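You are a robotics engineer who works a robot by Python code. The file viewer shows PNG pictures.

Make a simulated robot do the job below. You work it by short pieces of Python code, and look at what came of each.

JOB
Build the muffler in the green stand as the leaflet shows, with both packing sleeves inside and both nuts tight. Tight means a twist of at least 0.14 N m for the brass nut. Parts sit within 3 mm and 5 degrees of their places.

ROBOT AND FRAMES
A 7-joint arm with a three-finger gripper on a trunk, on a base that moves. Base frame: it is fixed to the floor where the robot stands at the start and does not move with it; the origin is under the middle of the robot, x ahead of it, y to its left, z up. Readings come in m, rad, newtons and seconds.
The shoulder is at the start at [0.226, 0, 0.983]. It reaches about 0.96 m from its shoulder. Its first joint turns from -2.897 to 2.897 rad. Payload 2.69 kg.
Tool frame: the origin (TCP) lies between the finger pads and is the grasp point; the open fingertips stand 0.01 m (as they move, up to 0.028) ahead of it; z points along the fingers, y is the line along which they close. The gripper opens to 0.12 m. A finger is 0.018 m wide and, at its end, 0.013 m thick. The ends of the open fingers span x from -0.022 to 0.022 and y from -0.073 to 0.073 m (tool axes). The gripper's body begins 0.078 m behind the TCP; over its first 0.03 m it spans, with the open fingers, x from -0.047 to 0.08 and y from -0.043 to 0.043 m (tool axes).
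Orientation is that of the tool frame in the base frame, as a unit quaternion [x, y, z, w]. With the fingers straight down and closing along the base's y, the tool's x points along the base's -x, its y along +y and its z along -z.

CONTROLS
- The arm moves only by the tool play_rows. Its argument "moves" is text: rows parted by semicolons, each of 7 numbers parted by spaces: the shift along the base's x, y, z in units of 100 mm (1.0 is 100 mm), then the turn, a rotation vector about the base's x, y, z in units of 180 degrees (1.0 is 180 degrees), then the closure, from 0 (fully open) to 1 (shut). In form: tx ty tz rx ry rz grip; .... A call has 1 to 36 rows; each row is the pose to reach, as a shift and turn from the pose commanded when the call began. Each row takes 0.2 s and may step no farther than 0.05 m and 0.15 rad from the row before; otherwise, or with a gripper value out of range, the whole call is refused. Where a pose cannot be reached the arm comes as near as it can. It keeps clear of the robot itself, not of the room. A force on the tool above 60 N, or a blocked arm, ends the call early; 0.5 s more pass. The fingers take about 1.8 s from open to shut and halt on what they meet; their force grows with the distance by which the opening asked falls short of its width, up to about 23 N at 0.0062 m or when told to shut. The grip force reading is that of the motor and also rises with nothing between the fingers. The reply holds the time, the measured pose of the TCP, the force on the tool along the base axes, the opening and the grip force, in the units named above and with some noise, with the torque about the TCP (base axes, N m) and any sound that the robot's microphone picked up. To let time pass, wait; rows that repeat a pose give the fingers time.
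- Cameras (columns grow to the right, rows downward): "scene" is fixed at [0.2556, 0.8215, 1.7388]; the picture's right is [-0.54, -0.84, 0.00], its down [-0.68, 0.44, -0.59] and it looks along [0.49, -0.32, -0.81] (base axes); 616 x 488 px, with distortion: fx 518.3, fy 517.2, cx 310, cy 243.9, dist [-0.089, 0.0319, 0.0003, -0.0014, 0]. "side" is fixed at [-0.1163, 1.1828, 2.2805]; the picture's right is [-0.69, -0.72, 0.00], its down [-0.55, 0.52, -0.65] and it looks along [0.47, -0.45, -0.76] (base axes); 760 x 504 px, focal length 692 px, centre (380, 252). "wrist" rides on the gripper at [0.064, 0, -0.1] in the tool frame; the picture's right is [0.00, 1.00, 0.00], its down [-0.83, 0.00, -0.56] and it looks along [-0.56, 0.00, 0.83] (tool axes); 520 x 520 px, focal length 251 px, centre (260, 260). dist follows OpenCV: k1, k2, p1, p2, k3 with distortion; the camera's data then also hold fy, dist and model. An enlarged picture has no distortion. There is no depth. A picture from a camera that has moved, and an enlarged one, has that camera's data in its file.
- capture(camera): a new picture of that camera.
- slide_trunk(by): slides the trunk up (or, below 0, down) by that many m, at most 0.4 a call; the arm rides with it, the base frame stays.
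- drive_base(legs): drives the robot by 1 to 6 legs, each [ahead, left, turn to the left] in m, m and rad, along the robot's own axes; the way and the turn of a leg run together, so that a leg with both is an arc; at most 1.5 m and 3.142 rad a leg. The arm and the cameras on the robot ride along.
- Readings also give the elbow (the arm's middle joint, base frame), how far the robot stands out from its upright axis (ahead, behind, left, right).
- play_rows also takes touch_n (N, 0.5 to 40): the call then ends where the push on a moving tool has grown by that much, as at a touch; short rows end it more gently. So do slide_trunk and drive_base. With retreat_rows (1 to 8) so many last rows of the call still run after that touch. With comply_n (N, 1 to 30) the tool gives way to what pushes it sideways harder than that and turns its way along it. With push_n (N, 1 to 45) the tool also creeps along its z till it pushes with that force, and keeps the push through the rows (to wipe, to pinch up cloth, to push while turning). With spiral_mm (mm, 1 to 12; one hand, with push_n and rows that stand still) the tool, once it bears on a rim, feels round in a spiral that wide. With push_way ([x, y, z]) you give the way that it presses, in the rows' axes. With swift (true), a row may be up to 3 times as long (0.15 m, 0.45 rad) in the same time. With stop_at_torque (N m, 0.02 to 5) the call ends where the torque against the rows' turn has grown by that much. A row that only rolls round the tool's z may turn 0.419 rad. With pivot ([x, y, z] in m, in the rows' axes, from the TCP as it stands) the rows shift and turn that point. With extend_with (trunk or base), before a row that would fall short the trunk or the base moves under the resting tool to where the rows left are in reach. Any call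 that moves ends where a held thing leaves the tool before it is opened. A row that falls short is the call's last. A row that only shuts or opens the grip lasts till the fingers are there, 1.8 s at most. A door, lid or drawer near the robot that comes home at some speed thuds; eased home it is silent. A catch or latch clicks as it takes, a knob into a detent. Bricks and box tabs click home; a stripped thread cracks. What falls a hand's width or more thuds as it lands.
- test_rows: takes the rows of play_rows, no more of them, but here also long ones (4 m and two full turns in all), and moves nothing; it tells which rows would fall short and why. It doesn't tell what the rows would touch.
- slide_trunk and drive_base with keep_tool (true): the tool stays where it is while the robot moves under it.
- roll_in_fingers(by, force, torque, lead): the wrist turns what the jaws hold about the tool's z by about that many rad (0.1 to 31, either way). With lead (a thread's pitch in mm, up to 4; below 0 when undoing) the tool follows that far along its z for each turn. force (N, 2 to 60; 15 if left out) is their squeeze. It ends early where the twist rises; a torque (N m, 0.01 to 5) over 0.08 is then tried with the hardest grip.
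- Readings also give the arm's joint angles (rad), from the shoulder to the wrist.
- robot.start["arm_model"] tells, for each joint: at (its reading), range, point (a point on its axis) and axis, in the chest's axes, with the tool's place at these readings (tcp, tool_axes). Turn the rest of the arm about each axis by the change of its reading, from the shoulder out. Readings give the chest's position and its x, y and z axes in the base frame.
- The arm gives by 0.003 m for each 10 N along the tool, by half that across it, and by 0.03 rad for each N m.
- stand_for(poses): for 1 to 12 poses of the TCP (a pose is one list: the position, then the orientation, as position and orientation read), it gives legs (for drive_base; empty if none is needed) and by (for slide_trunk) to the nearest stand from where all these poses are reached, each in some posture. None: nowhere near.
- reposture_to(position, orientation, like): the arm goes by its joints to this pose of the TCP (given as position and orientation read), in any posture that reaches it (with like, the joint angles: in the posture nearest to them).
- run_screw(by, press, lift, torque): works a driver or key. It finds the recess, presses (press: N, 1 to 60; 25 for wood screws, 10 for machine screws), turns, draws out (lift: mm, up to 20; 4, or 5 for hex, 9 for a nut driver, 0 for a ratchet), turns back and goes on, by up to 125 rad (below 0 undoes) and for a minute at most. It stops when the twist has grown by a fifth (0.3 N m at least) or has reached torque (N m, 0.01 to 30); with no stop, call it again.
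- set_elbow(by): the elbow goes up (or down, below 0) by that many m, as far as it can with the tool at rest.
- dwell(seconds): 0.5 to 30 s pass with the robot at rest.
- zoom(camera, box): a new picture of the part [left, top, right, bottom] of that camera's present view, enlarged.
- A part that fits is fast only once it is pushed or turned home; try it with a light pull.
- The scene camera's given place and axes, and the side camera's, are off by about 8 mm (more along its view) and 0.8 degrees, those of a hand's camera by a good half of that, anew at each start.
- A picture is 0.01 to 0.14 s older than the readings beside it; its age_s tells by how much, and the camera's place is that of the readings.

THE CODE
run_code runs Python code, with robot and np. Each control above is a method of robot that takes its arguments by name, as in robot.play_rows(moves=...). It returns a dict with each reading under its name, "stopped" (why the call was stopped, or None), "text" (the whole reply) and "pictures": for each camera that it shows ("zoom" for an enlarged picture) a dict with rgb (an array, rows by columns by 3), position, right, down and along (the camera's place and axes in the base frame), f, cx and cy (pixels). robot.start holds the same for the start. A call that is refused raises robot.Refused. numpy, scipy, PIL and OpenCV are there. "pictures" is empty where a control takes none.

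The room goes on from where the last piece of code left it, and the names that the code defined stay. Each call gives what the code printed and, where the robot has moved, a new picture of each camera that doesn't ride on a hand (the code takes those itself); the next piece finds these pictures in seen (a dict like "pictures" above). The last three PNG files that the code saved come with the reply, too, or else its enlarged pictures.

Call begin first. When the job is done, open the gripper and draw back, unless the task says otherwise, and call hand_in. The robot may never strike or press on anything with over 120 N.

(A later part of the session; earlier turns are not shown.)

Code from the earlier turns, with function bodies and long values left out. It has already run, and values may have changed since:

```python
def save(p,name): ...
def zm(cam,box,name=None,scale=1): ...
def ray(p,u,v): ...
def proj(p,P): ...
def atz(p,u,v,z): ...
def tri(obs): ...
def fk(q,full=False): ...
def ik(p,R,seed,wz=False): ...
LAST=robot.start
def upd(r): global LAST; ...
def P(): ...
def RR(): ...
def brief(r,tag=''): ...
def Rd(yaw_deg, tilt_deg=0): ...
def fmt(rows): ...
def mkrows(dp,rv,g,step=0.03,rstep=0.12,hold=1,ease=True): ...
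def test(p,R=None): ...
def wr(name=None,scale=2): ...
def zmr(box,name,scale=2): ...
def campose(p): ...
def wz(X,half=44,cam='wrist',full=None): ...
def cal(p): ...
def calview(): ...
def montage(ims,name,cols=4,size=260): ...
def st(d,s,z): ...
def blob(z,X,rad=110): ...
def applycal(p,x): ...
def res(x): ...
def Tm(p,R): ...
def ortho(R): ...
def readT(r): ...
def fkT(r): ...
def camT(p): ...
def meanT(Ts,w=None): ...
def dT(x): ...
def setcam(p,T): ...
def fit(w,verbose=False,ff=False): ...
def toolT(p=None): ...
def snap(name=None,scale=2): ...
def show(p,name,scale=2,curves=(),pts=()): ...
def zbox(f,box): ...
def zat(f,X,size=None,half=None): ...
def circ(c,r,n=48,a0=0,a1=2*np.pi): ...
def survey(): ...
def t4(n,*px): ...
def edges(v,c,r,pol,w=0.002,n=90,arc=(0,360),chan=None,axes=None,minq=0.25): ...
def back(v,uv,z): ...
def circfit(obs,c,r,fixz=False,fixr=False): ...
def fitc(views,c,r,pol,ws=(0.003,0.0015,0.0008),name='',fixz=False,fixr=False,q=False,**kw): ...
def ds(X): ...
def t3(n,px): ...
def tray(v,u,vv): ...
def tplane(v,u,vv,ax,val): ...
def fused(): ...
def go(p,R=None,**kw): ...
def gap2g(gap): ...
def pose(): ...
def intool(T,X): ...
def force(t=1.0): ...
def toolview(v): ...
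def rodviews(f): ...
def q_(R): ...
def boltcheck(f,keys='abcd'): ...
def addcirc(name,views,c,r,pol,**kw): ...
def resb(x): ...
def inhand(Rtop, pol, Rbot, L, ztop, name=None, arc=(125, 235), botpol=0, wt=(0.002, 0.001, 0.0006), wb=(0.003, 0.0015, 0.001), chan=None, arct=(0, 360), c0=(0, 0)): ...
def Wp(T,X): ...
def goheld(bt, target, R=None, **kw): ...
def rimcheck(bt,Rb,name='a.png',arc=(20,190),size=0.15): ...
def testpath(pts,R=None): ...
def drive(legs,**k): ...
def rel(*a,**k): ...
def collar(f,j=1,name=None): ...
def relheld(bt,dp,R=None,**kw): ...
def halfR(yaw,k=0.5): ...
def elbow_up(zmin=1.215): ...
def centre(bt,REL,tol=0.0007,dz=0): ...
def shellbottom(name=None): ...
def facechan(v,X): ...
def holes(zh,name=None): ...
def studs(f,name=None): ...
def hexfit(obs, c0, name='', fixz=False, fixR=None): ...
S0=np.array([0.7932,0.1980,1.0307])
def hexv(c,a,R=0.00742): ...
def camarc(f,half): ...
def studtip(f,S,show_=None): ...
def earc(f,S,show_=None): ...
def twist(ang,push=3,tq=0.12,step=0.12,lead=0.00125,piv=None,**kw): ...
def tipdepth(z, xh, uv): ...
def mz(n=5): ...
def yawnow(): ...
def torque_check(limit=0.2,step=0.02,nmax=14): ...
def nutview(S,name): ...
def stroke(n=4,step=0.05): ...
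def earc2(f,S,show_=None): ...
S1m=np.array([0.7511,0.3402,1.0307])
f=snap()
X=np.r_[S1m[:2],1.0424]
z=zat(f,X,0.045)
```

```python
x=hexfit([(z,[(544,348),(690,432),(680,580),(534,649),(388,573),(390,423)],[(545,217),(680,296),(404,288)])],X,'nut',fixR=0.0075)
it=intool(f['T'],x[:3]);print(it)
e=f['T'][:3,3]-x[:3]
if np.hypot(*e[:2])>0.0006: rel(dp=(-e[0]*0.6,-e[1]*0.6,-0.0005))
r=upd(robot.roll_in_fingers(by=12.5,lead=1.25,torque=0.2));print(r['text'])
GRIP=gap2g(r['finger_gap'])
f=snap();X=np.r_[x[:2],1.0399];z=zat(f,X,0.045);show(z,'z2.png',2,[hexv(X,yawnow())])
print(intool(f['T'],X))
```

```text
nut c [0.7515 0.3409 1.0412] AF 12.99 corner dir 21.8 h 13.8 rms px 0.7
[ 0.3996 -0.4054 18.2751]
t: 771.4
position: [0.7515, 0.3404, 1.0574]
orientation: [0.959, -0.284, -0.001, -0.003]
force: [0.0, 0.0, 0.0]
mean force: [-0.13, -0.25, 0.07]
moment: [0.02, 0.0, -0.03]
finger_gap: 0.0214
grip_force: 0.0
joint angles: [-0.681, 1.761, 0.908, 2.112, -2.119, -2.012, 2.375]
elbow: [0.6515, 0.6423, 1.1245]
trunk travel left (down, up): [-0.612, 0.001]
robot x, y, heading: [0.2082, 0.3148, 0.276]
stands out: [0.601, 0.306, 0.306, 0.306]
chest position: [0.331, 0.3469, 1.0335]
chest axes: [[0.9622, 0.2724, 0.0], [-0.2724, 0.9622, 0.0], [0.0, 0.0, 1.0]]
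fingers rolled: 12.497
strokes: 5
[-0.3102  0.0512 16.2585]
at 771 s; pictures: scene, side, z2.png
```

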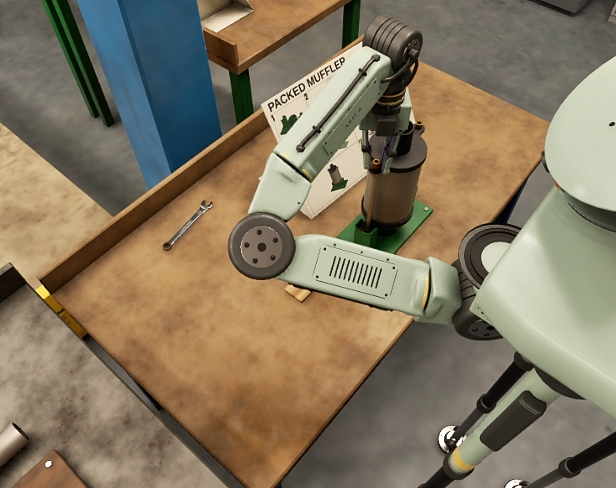

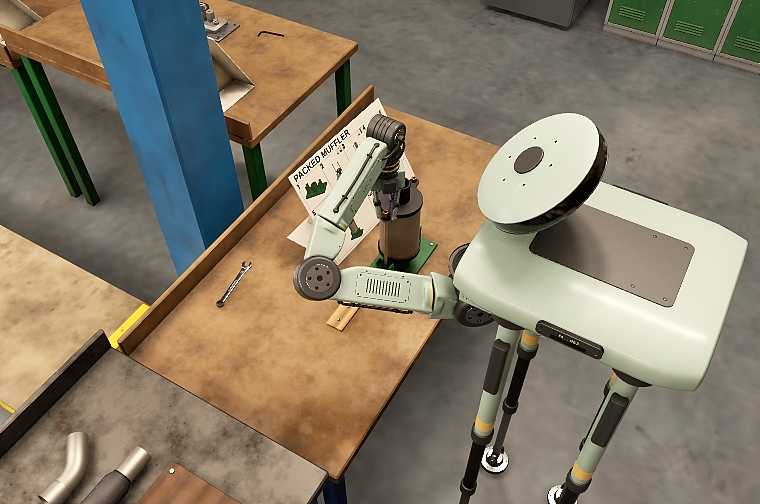

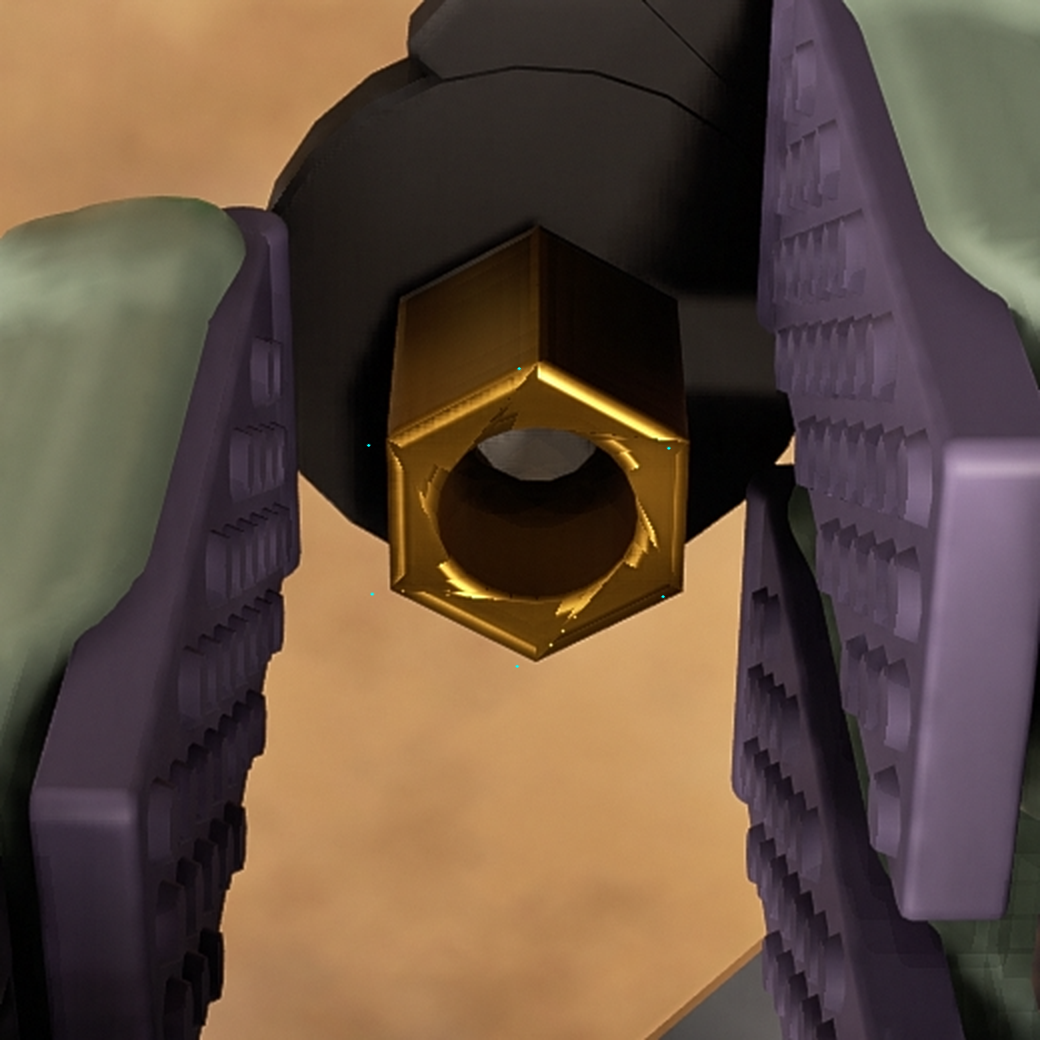

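```python
rel(dp=(0,0,0.001))
r=upd(robot.roll_in_fingers(by=17,lead=1.25,torque=0.2));print(r['text'])
GRIP=gap2g(r['finger_gap'])
f=snap();X=np.r_[x[:2],1.0368];z=zat(f,X,0.045);show(z,'z2.png',2,[hexv(X,yawnow())])
print(intool(f['T'],X),yawnow())
```

```text
t 772.1 p [0.751, 0.3407, 1.0582] yaw 147.0 z [-0.     0.006 -1.   ] F [0.5, -0.3, 0.5] M [-0.01, 0.02, 0.0] gap 0.0214 gf 0.0 stop: None
t: 828.5
position: [0.7521, 0.3404, 1.0617]
orientation: [0.721, 0.693, 0.0, -0.007]
force: [-0.9, 0.5, 0.2]
mean force: [-0.14, -0.12, -0.07]
moment: [-0.02, -0.03, 0.03]
finger_gap: 0.0191
grip_force: 0.0
joint angles: [-0.798, 1.927, 0.99, 2.101, -2.201, -1.854, 0.384]
elbow: [0.6091, 0.6496, 1.1796]
trunk travel left (down, up): [-0.614, -0.001]
robot x, y, heading: [0.2082, 0.3148, 0.276]
stands out: [0.578, 0.306, 0.306, 0.306]
chest position: [0.3304, 0.3469, 1.0366]
chest axes: [[0.9622, 0.2724, 0.0], [-0.2724, 0.9622, 0.0], [0.0, 0.0, 1.0]]
fingers rolled: 14.12
strokes: 7
stopped: the twist at the wrist rose to the torque asked for
[-0.2444  0.3941 24.6586] -92.23697105935963
at 829 s; pictures: scene, side, z2.png
```

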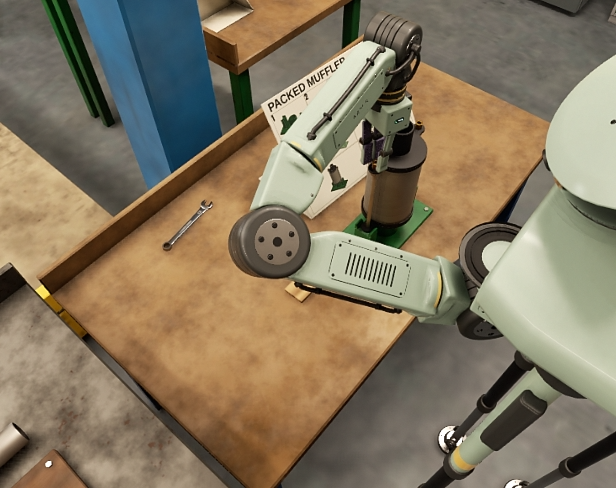

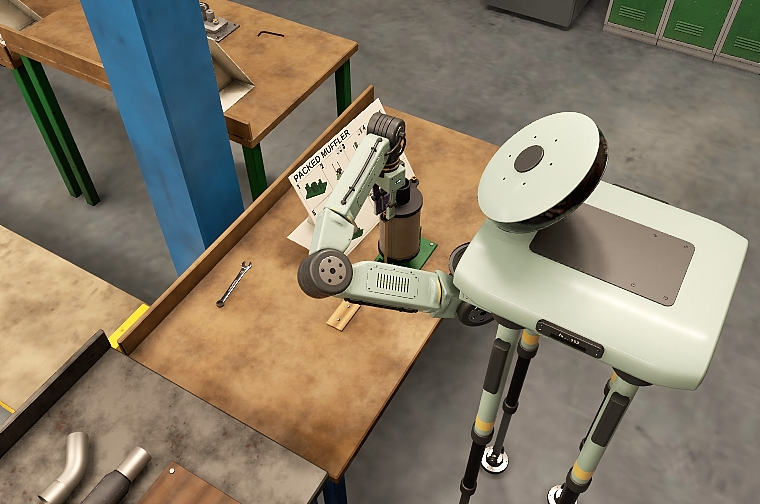

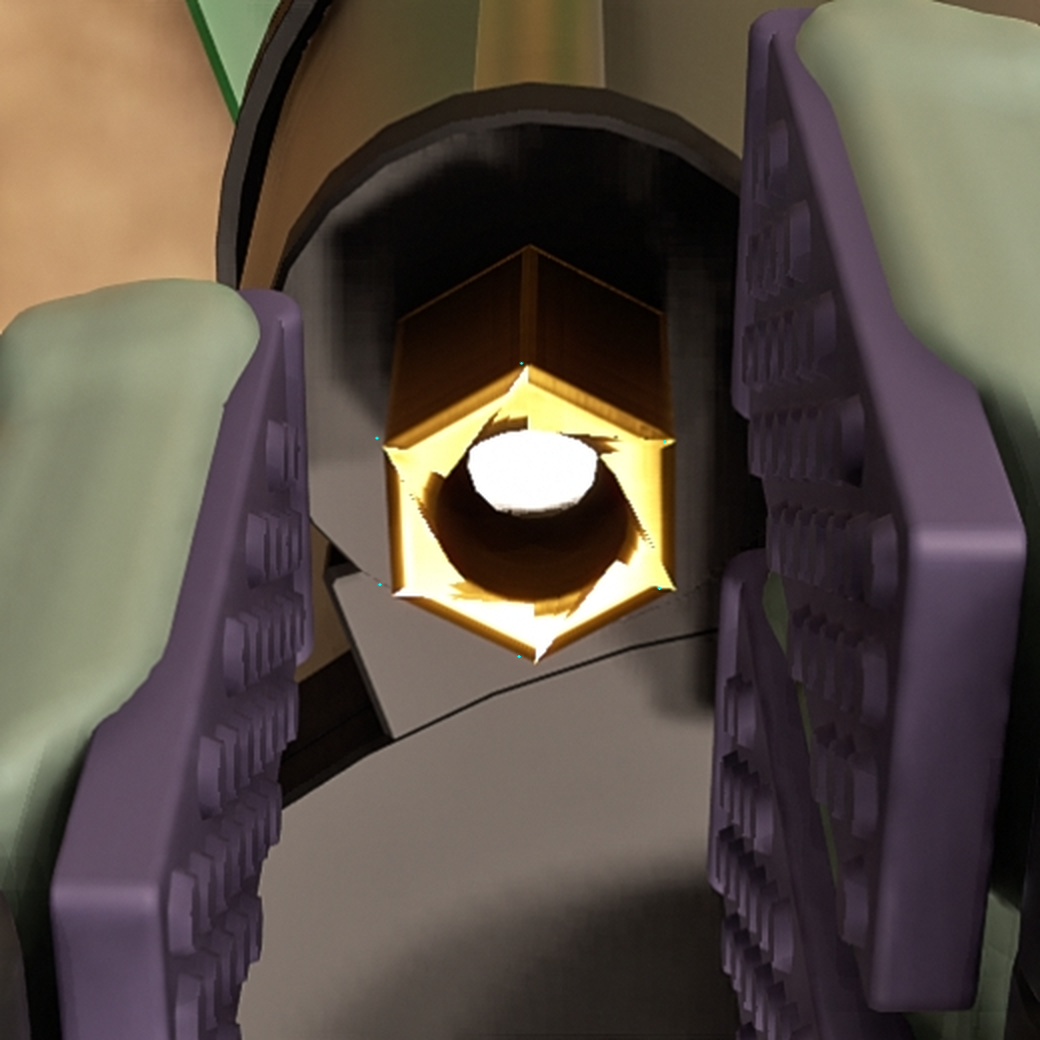

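```python
x=hexfit([(z,[(527,366),(677,440),(675,590),(537,662),(394,596),(384,447)],[(531,245),(665,315),(398,322)])],X,'nut',fixR=0.0075)
cd=np.degrees(x[4])%60;yw=cd+60*np.round((yawnow()-cd)/60);print(yw)
rel(g=gap2g(0.026),hold=1,q=True)
go(np.r_[x[:2],1.0550],Rd(yw),touch_n=4)
f=snap();print(intool(f['T'],x[:3]))
za=nutview(S1m,'a.png')
stroke(4)
zb=nutview(S1m,'b.png')
```

```text
nut c [0.752  0.3408 1.037 ] AF 12.99 corner dir 30.0 h 13.8 rms px 0.7
-90.01165104753741
  !! ['mean force: [-0.17, -0.2, 0.04]']
 t 830.8 p [0.751, 0.3391, 1.0542] yaw -90.2 z [ 0.001  0.001 -1.   ] F [0.3, 0.4, -0.2] M [0.02, 0.0, 0.01] gap 0.0262 gf 0.0 stop: None
[ 0.8651  0.8971 17.1499]
  !! ['mean force: [-1.19, 0.54, 0.01]']
Mz, gap [(0.16, 0.0122), (0.12, 0.0122), (0.25, 0.0122), (0.21, 0.0124)] yaw -100.9
at 836 s; pictures: scene, side, a.png, b.png
```

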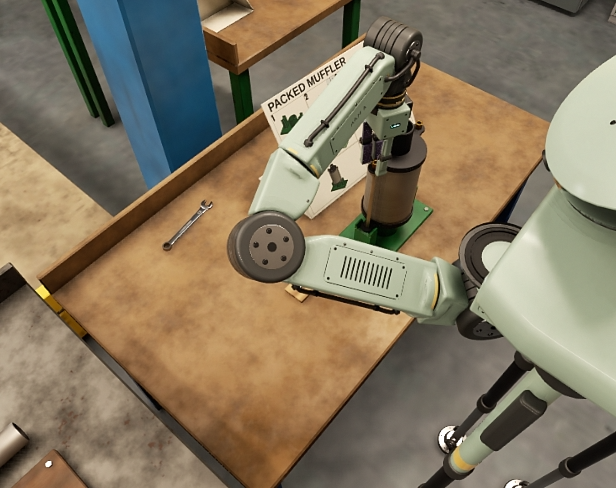

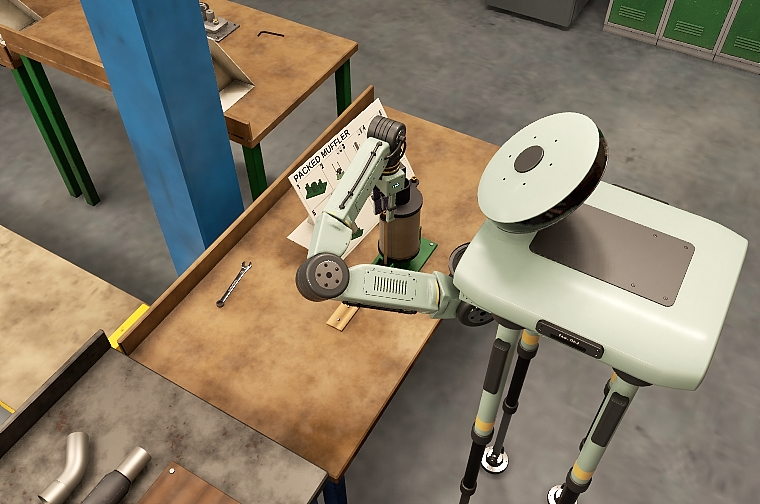

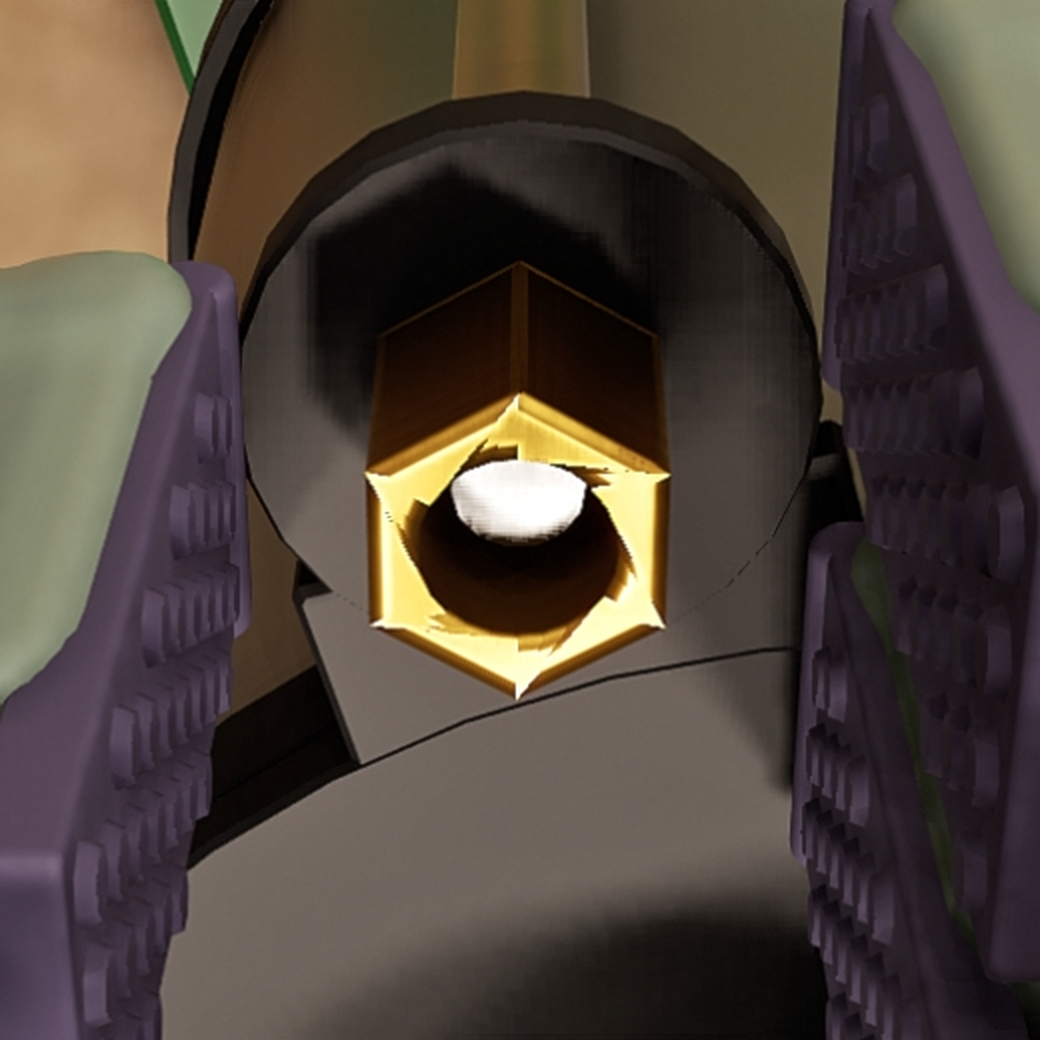

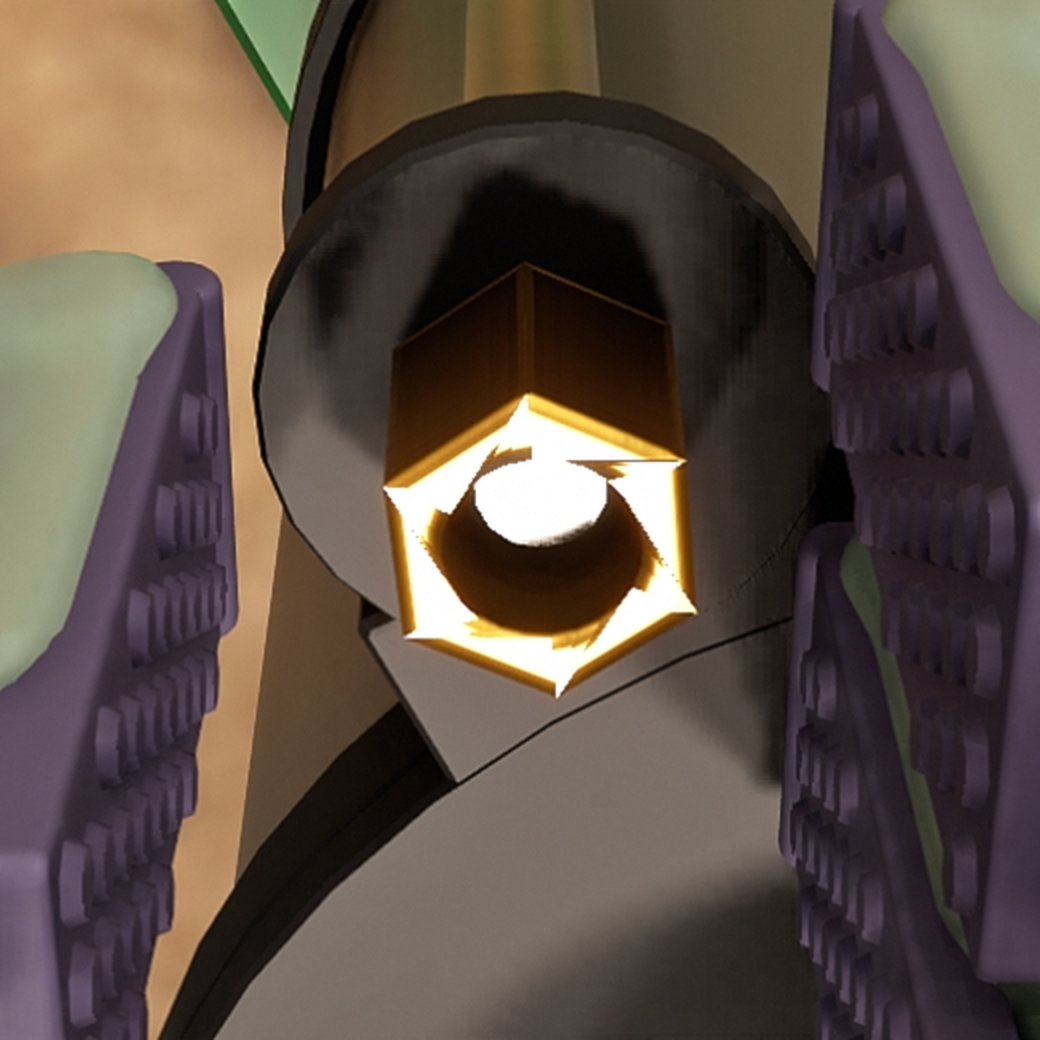

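```python
xa=hexfit([(za,[(518,394),(669,476),(665,627),(519,700),(370,625),(365,473)],[(520,261),(658,335),(380,335)])],X,'a',fixR=0.0075)
xb=hexfit([(zb,[(526,394),(686,461),(697,611),(557,697),(403,637),(384,488)],[(526,262),(670,323),(395,349)])],X,'b',fixR=0.0075)
cd=np.degrees(xb[4])%60;yw=cd+60*np.round((yawnow()-cd)/60);print(yw)
go(np.r_[xb[:2],1.0552],Rd(yw))
f=snap();print(intool(f['T'],xb[:3]))
stroke(5)
zc=nutview(S1m,'b.png')
```

```text
a c [0.7509 0.3401 1.0361] AF 12.99 corner dir 30.0 h 14.0 rms px 0.7
b c [0.7523 0.3404 1.0372] AF 12.99 corner dir 24.4 h 13.9 rms px 0.7
-95.63217633317636
 t 837.1 p [0.752, 0.34, 1.0547] yaw -95.8 z [-0.006 -0.003 -1.   ] F [0.5, 0.6, -0.5] M [-0.04, 0.0, 0.03] gap 0.0264 gf 0.0 stop: None
[ 0.4019 -0.0205 17.3224]
  !! ['mean force: [-1.63, 0.67, -0.02]']
Mz, gap [(0.22, 0.0121), (0.2, 0.0121), (0.22, 0.0121), (0.34, 0.0121), (0.27, 0.0125)] yaw -109.3
at 842 s; pictures: scene, side, b.png
```

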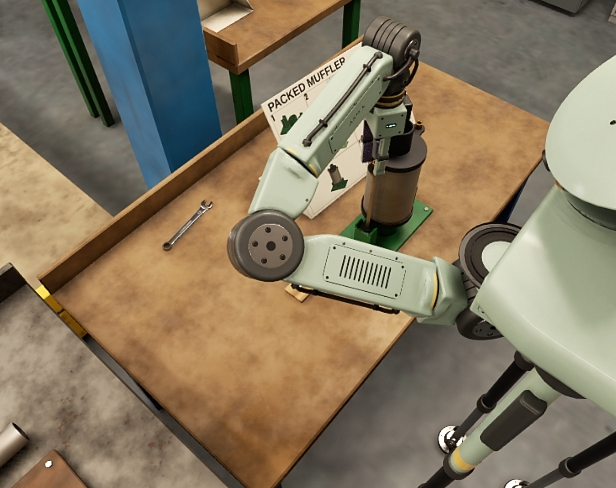

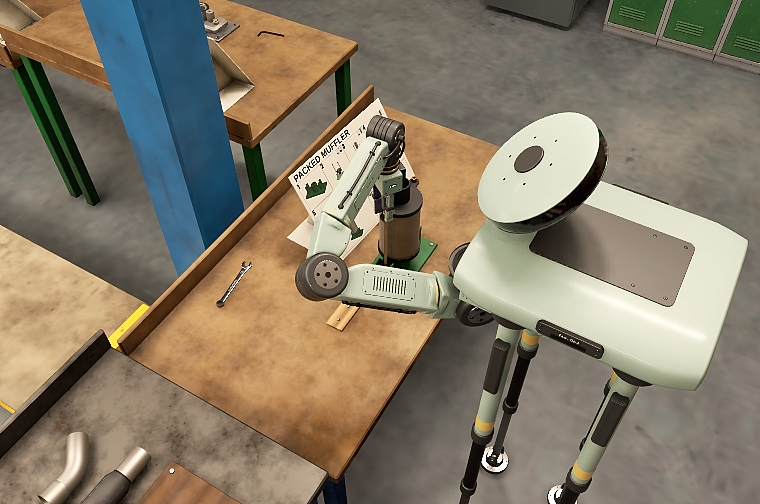

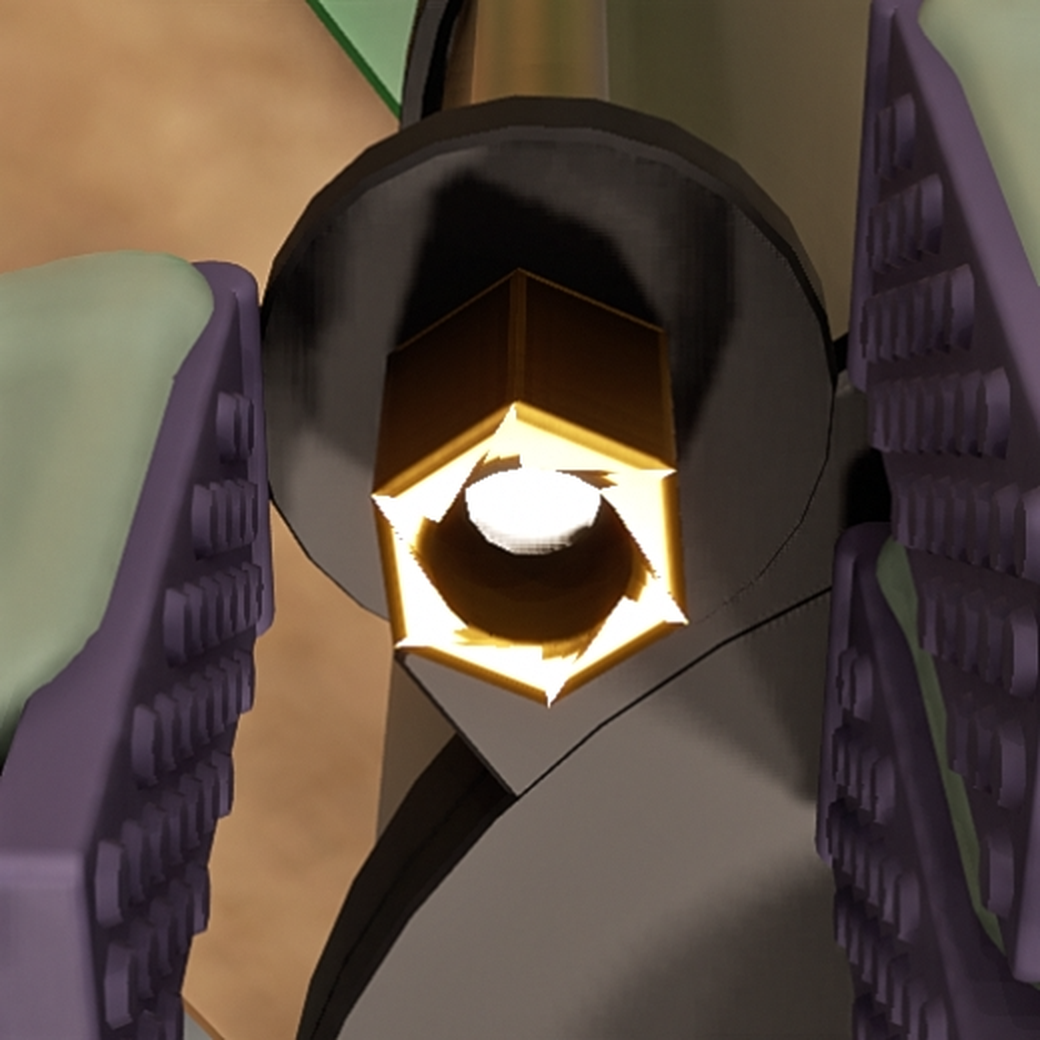

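```python
xc=hexfit([(zc,[(515,403),(677,470),(688,621),(549,706),(395,647),(372,496)],[(518,269),(664,331),(388,357)])],X,'c',fixR=0.0075)
p=P();rel(dp=(0,0,1.137-p[2]))
go(np.r_[S0[:2],1.137],Rd(-99))
go(np.r_[S0[:2],1.078],Rd(-99),touch_n=5)
za=nutview(S0,'a.png')
print(LAST["joints allow a turn about the tool's z of"])
```

```text
c c [0.7517 0.34   1.0373] AF 12.99 corner dir 16.2 h 13.8 rms px 0.8
 t 843.6 p [0.7535, 0.3398, 1.1359] yaw -110.0 z [-0.002 -0.001 -1.   ] F [-0.5, 0.0, 0.0] M [0.01, 0.01, 0.01] gap 0.0263 gf 0.1 stop: None
 t 845.4 p [0.7936, 0.1985, 1.1364] yaw -99.1 z [-0.005  0.006 -1.   ] F [-0.1, 1.3, -0.2] M [0.04, 0.01, -0.04] gap 0.0263 gf 0.0 stop: None
 t 848.4 p [0.793, 0.197, 1.0793] yaw -99.1 z [-0.002 -0.001 -1.   ] F [-0.8, -0.5, -0.1] M [-0.02, 0.01, -0.04] gap 0.0263 gf 0.0 stop: None
[2.793, -3.316]
at 848 s; pictures: scene, side, a.png
```

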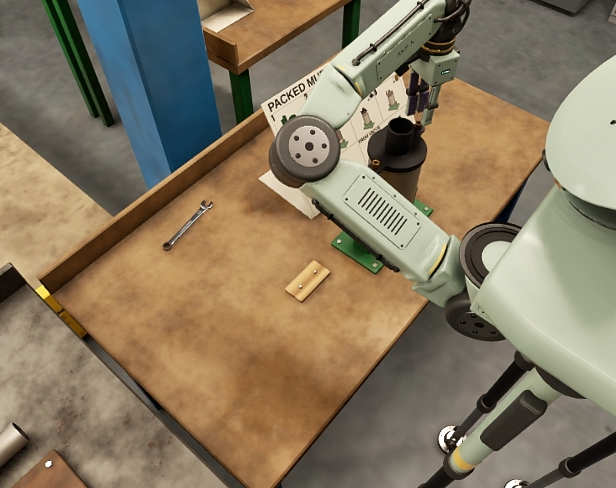

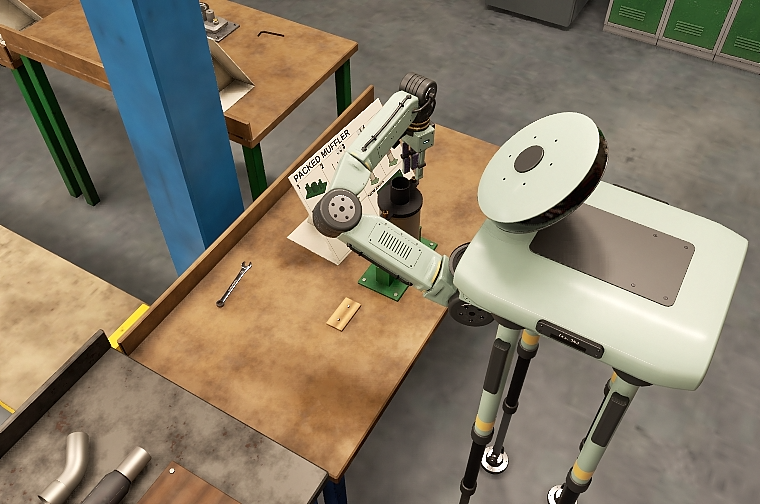

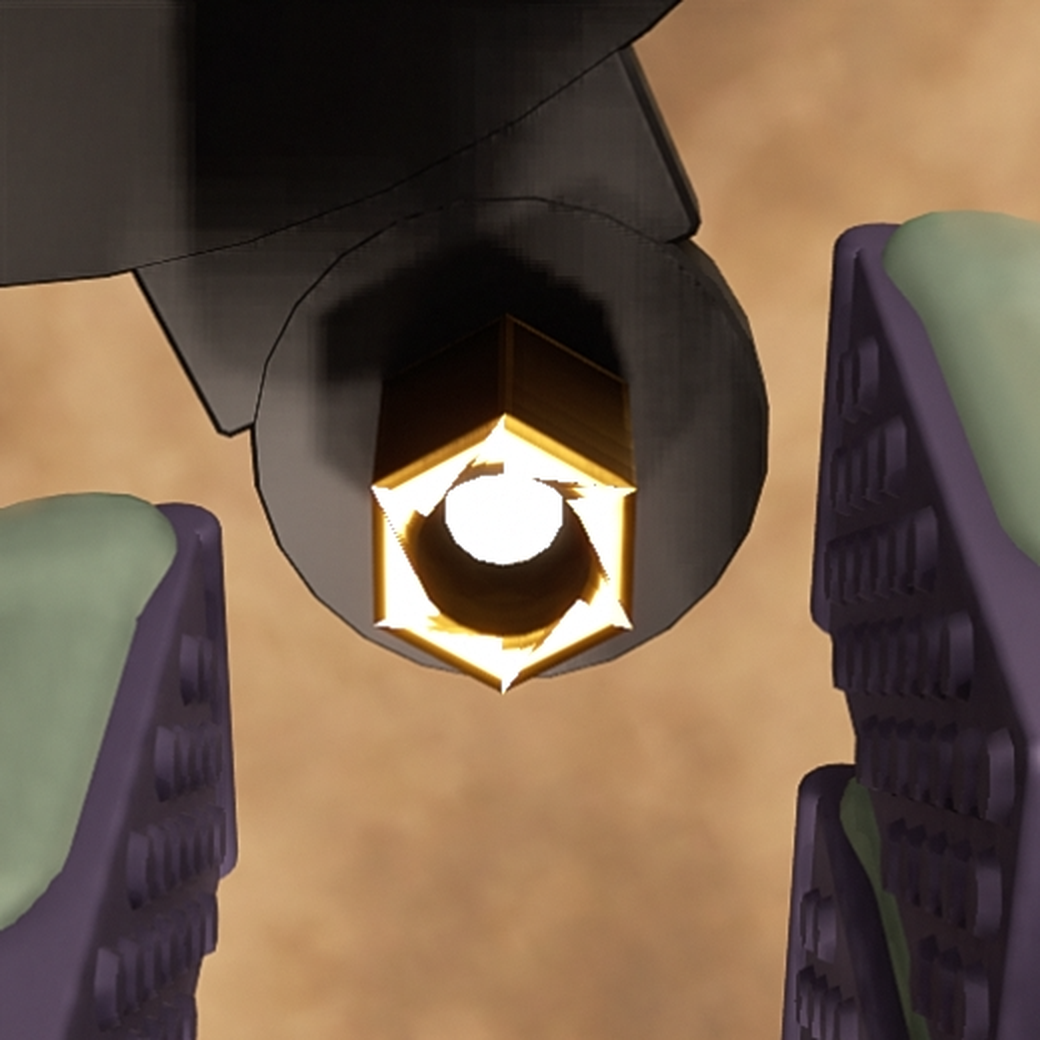

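```python
X0=np.r_[S0[:2],1.0368]
xa=hexfit([(za,[(505,415),(636,489),(631,627),(504,693),(374,625),(372,487)],[(508,314),(628,382),(384,380)])],X0,'a',fixR=0.0075)
go(np.r_[xa[:2],1.0552],Rd(-99),touch_n=4)
f=snap();print(intool(f['T'],xa[:3]))
za=nutview(S0,'a.png')
stroke(5)
zb=nutview(S0,'b.png')
```

```text
a c [0.792  0.1976 1.0368] AF 12.99 corner dir 20.9 h 14.1 rms px 0.6
 t 849.9 p [0.7936, 0.1971, 1.0547] yaw -99.2 z [ 0.005 -0.006 -1.   ] F [-0.3, -0.2, -0.7] M [0.02, 0.01, -0.03] gap 0.0263 gf 0.1 stop: None
[-0.2497 -0.5311 17.4114]
  !! ['mean force: [-1.63, 0.63, 0.25]']
Mz, gap [(0.21, 0.012), (0.2, 0.012), (0.26, 0.0121), (0.24, 0.0121), (0.17, 0.0127)] yaw -112.6
at 856 s; pictures: scene, side, a.png, b.png
```

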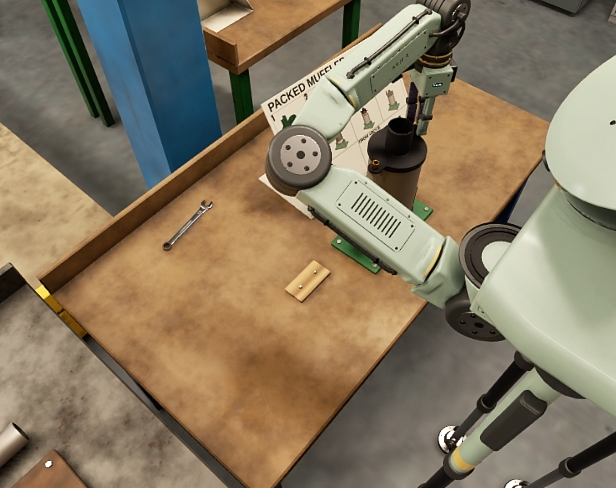

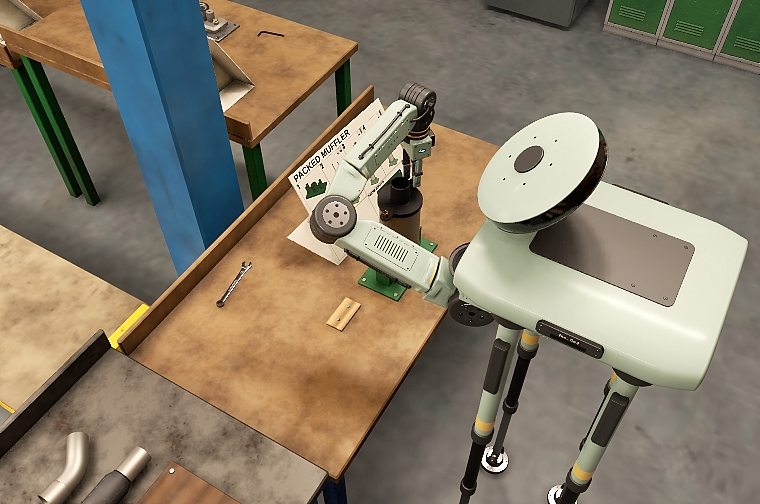

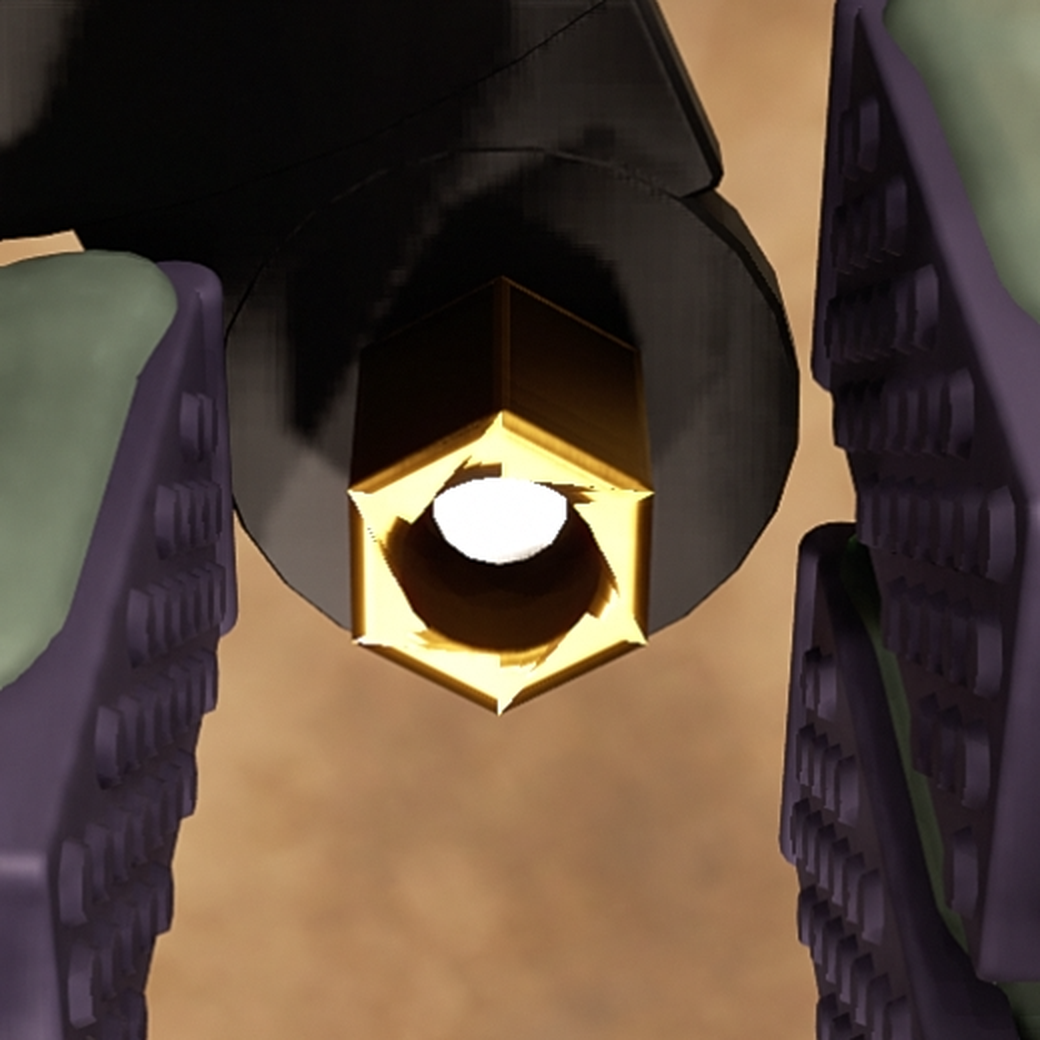

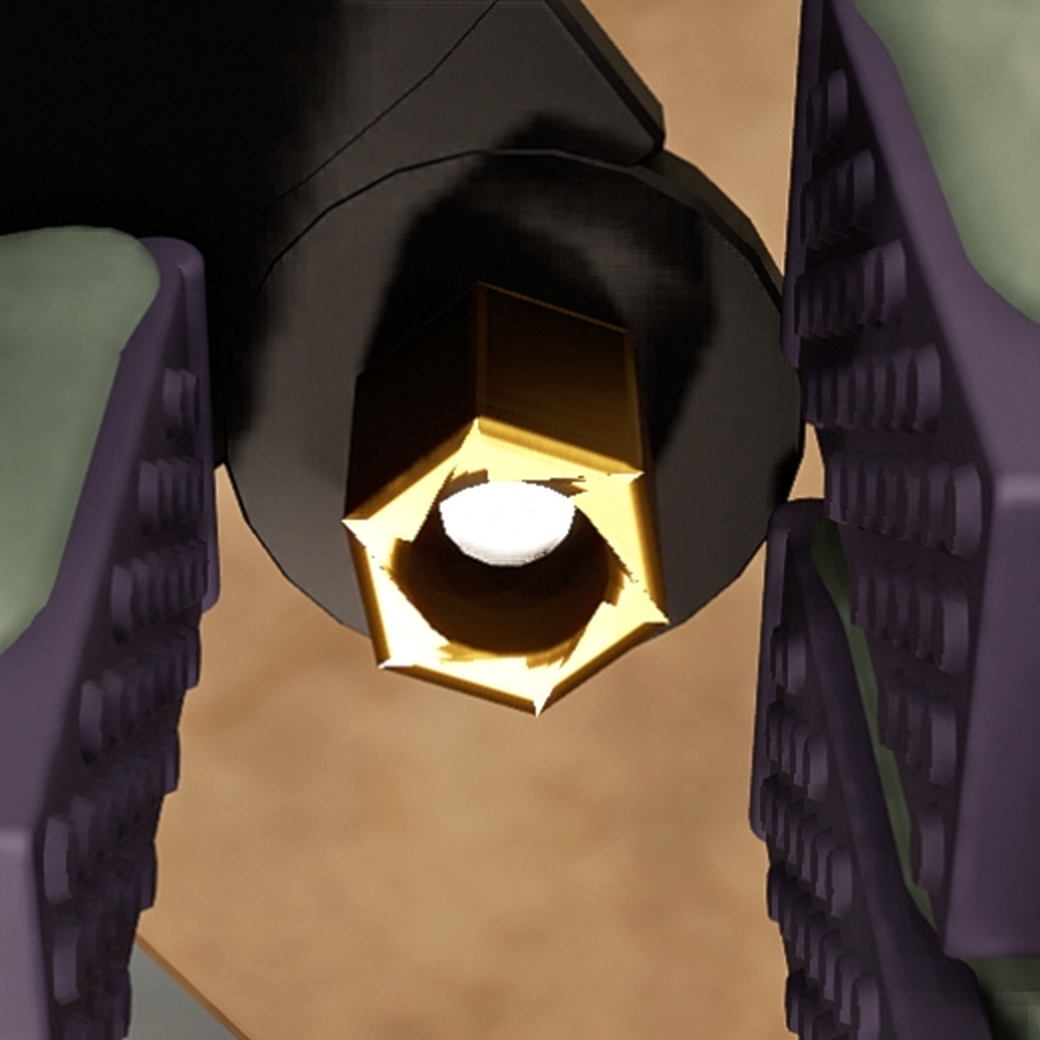

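```python
xa=hexfit([(za,[(501,411),(654,492),(648,644),(500,716),(352,643),(347,491)],[(503,276),(641,350)])],X0,'a',fixR=0.0075)
xb=hexfit([(zb,[(478,418),(642,474),(669,622),(538,716),(379,667),(342,521)],[(482,281),(630,330)])],X0,'b',fixR=0.0075)
cd=np.degrees(xb[4])%60;yw=cd+60*np.round((yawnow()-cd)/60);print(yw)
go(np.r_[xb[:2],1.0552],Rd(yw))
f=snap();print(intool(f['T'],xb[:3]))
stroke(3)
zc=nutview(S0,'b.png')
```

```text
a c [0.7921 0.1979 1.0373] AF 12.99 corner dir 20.9 h 13.8 rms px 0.6
b c [0.7924 0.1975 1.0368] AF 12.99 corner dir 18.2 h 14.1 rms px 1.1
-101.80684295510824
 t 856.8 p [0.7929, 0.1956, 1.0574] yaw -102.5 z [ 0.008 -0.001 -1.   ] F [0.3, 1.1, 0.2] M [0.0, -0.02, 0.03] gap 0.0261 gf 0.1 stop: None
[ 1.3192 -1.4835 20.2922]
  !! ['mean force: [-1.74, 0.91, -0.02]']
Mz, gap [(0.11, 0.0132), (0.08, 0.0132), (0.1, 0.0132)] yaw -111.1
at 861 s; pictures: scene, side, b.png
```

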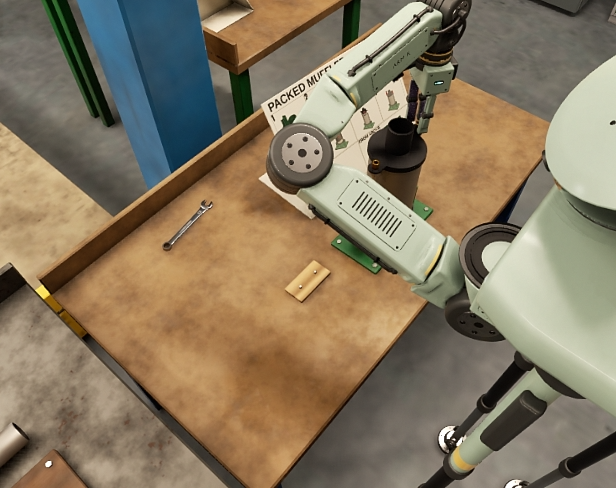

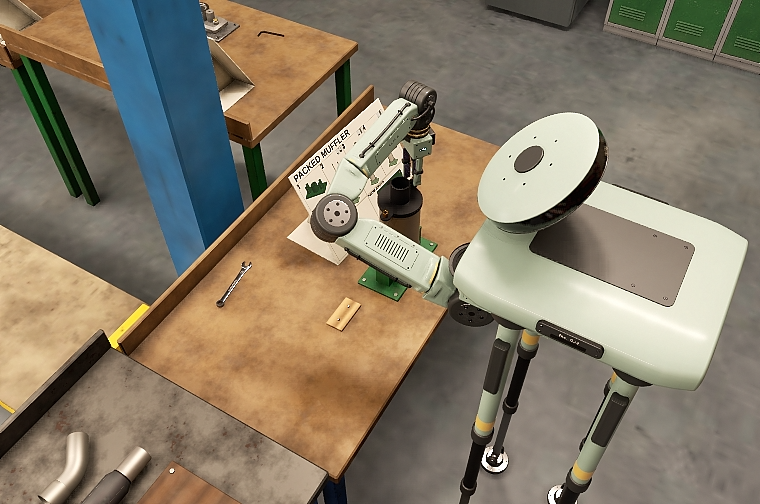

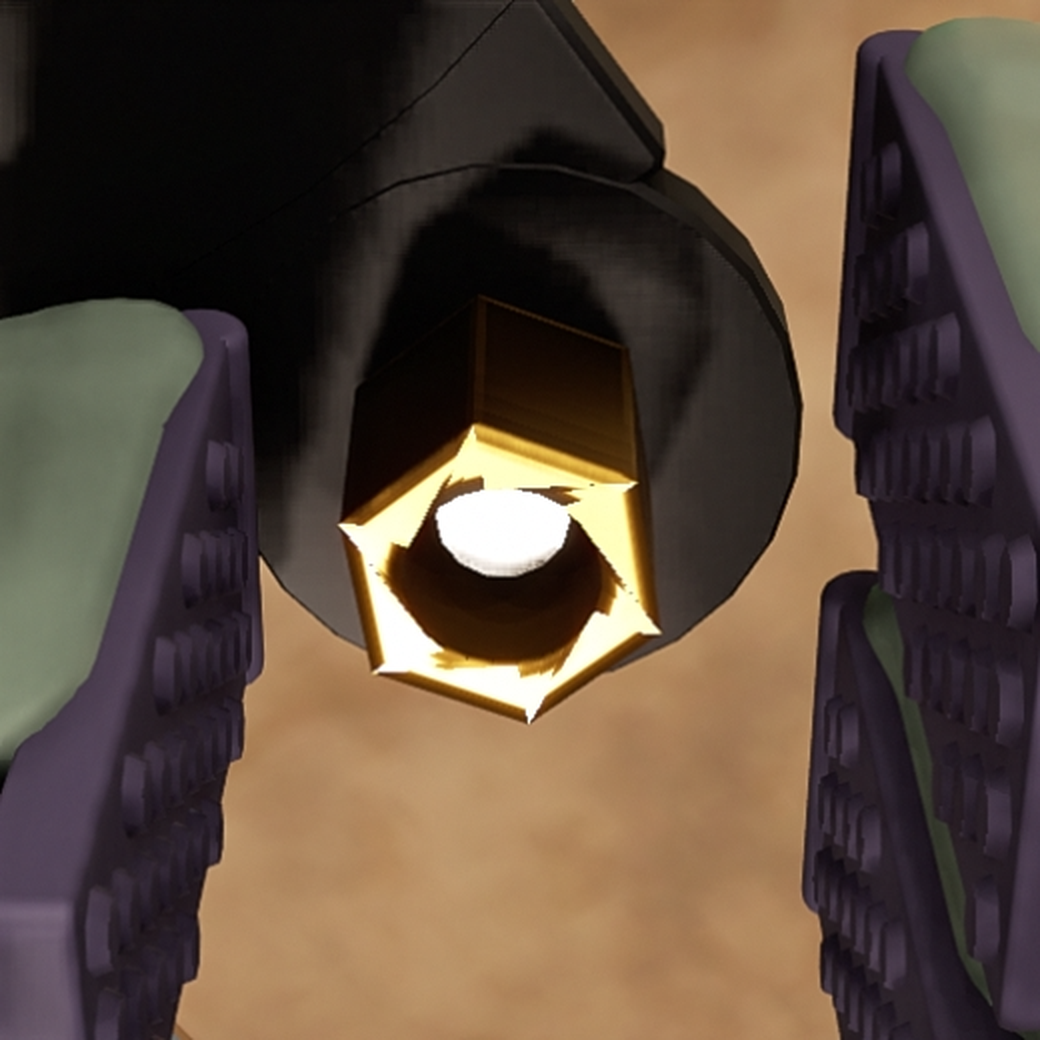

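```python
xc=hexfit([(zc,[(474,425),(637,483),(661,632),(529,723),(372,673),(338,526)],[(482,295),(629,349)])],X0,'c',fixR=0.0075)
def centre_on(X,yw,zt=1.055):
    go(np.r_[X[:2],zt],Rd(yw))
    for i in range(5):
        T=fused();it=intool(T,X);e=T[:3,3]-np.r_[X[:2],zt];print('  in tool',it)
        if abs(it[0])<0.45 and abs(it[1])<0.8 and abs(e[2])<0.001: break
        rel(dp=-0.6*e,q=True)
Xn=(xa[:3]+xb[:3]+xc[:3])/3
centre_on(Xn,-101.5)
za=nutview(S0,'a.png')
stroke(4)
zb=nutview(S0,'b.png')
```

```text
c c [0.7918 0.1973 1.0371] AF 12.99 corner dir 18.1 h 13.8 rms px 1.1
 t 862.2 p [0.7918, 0.1976, 1.0555] yaw -101.3 z [ 0.004 -0.002 -1.   ] F [0.0, -0.5, -0.7] M [0.04, 0.02, -0.05] gap 0.0266 gf 0.0 stop: None
  in tool [-0.1669  0.4404 18.4913]
  !! ['mean force: [-0.3, 0.06, -0.08]']
Mz, gap [(0.04, 0.0133), (0.04, 0.0133), (0.05, 0.0133), (0.05, 0.0133)] yaw -112.9
at 868 s; pictures: scene, side, a.png, b.png
```

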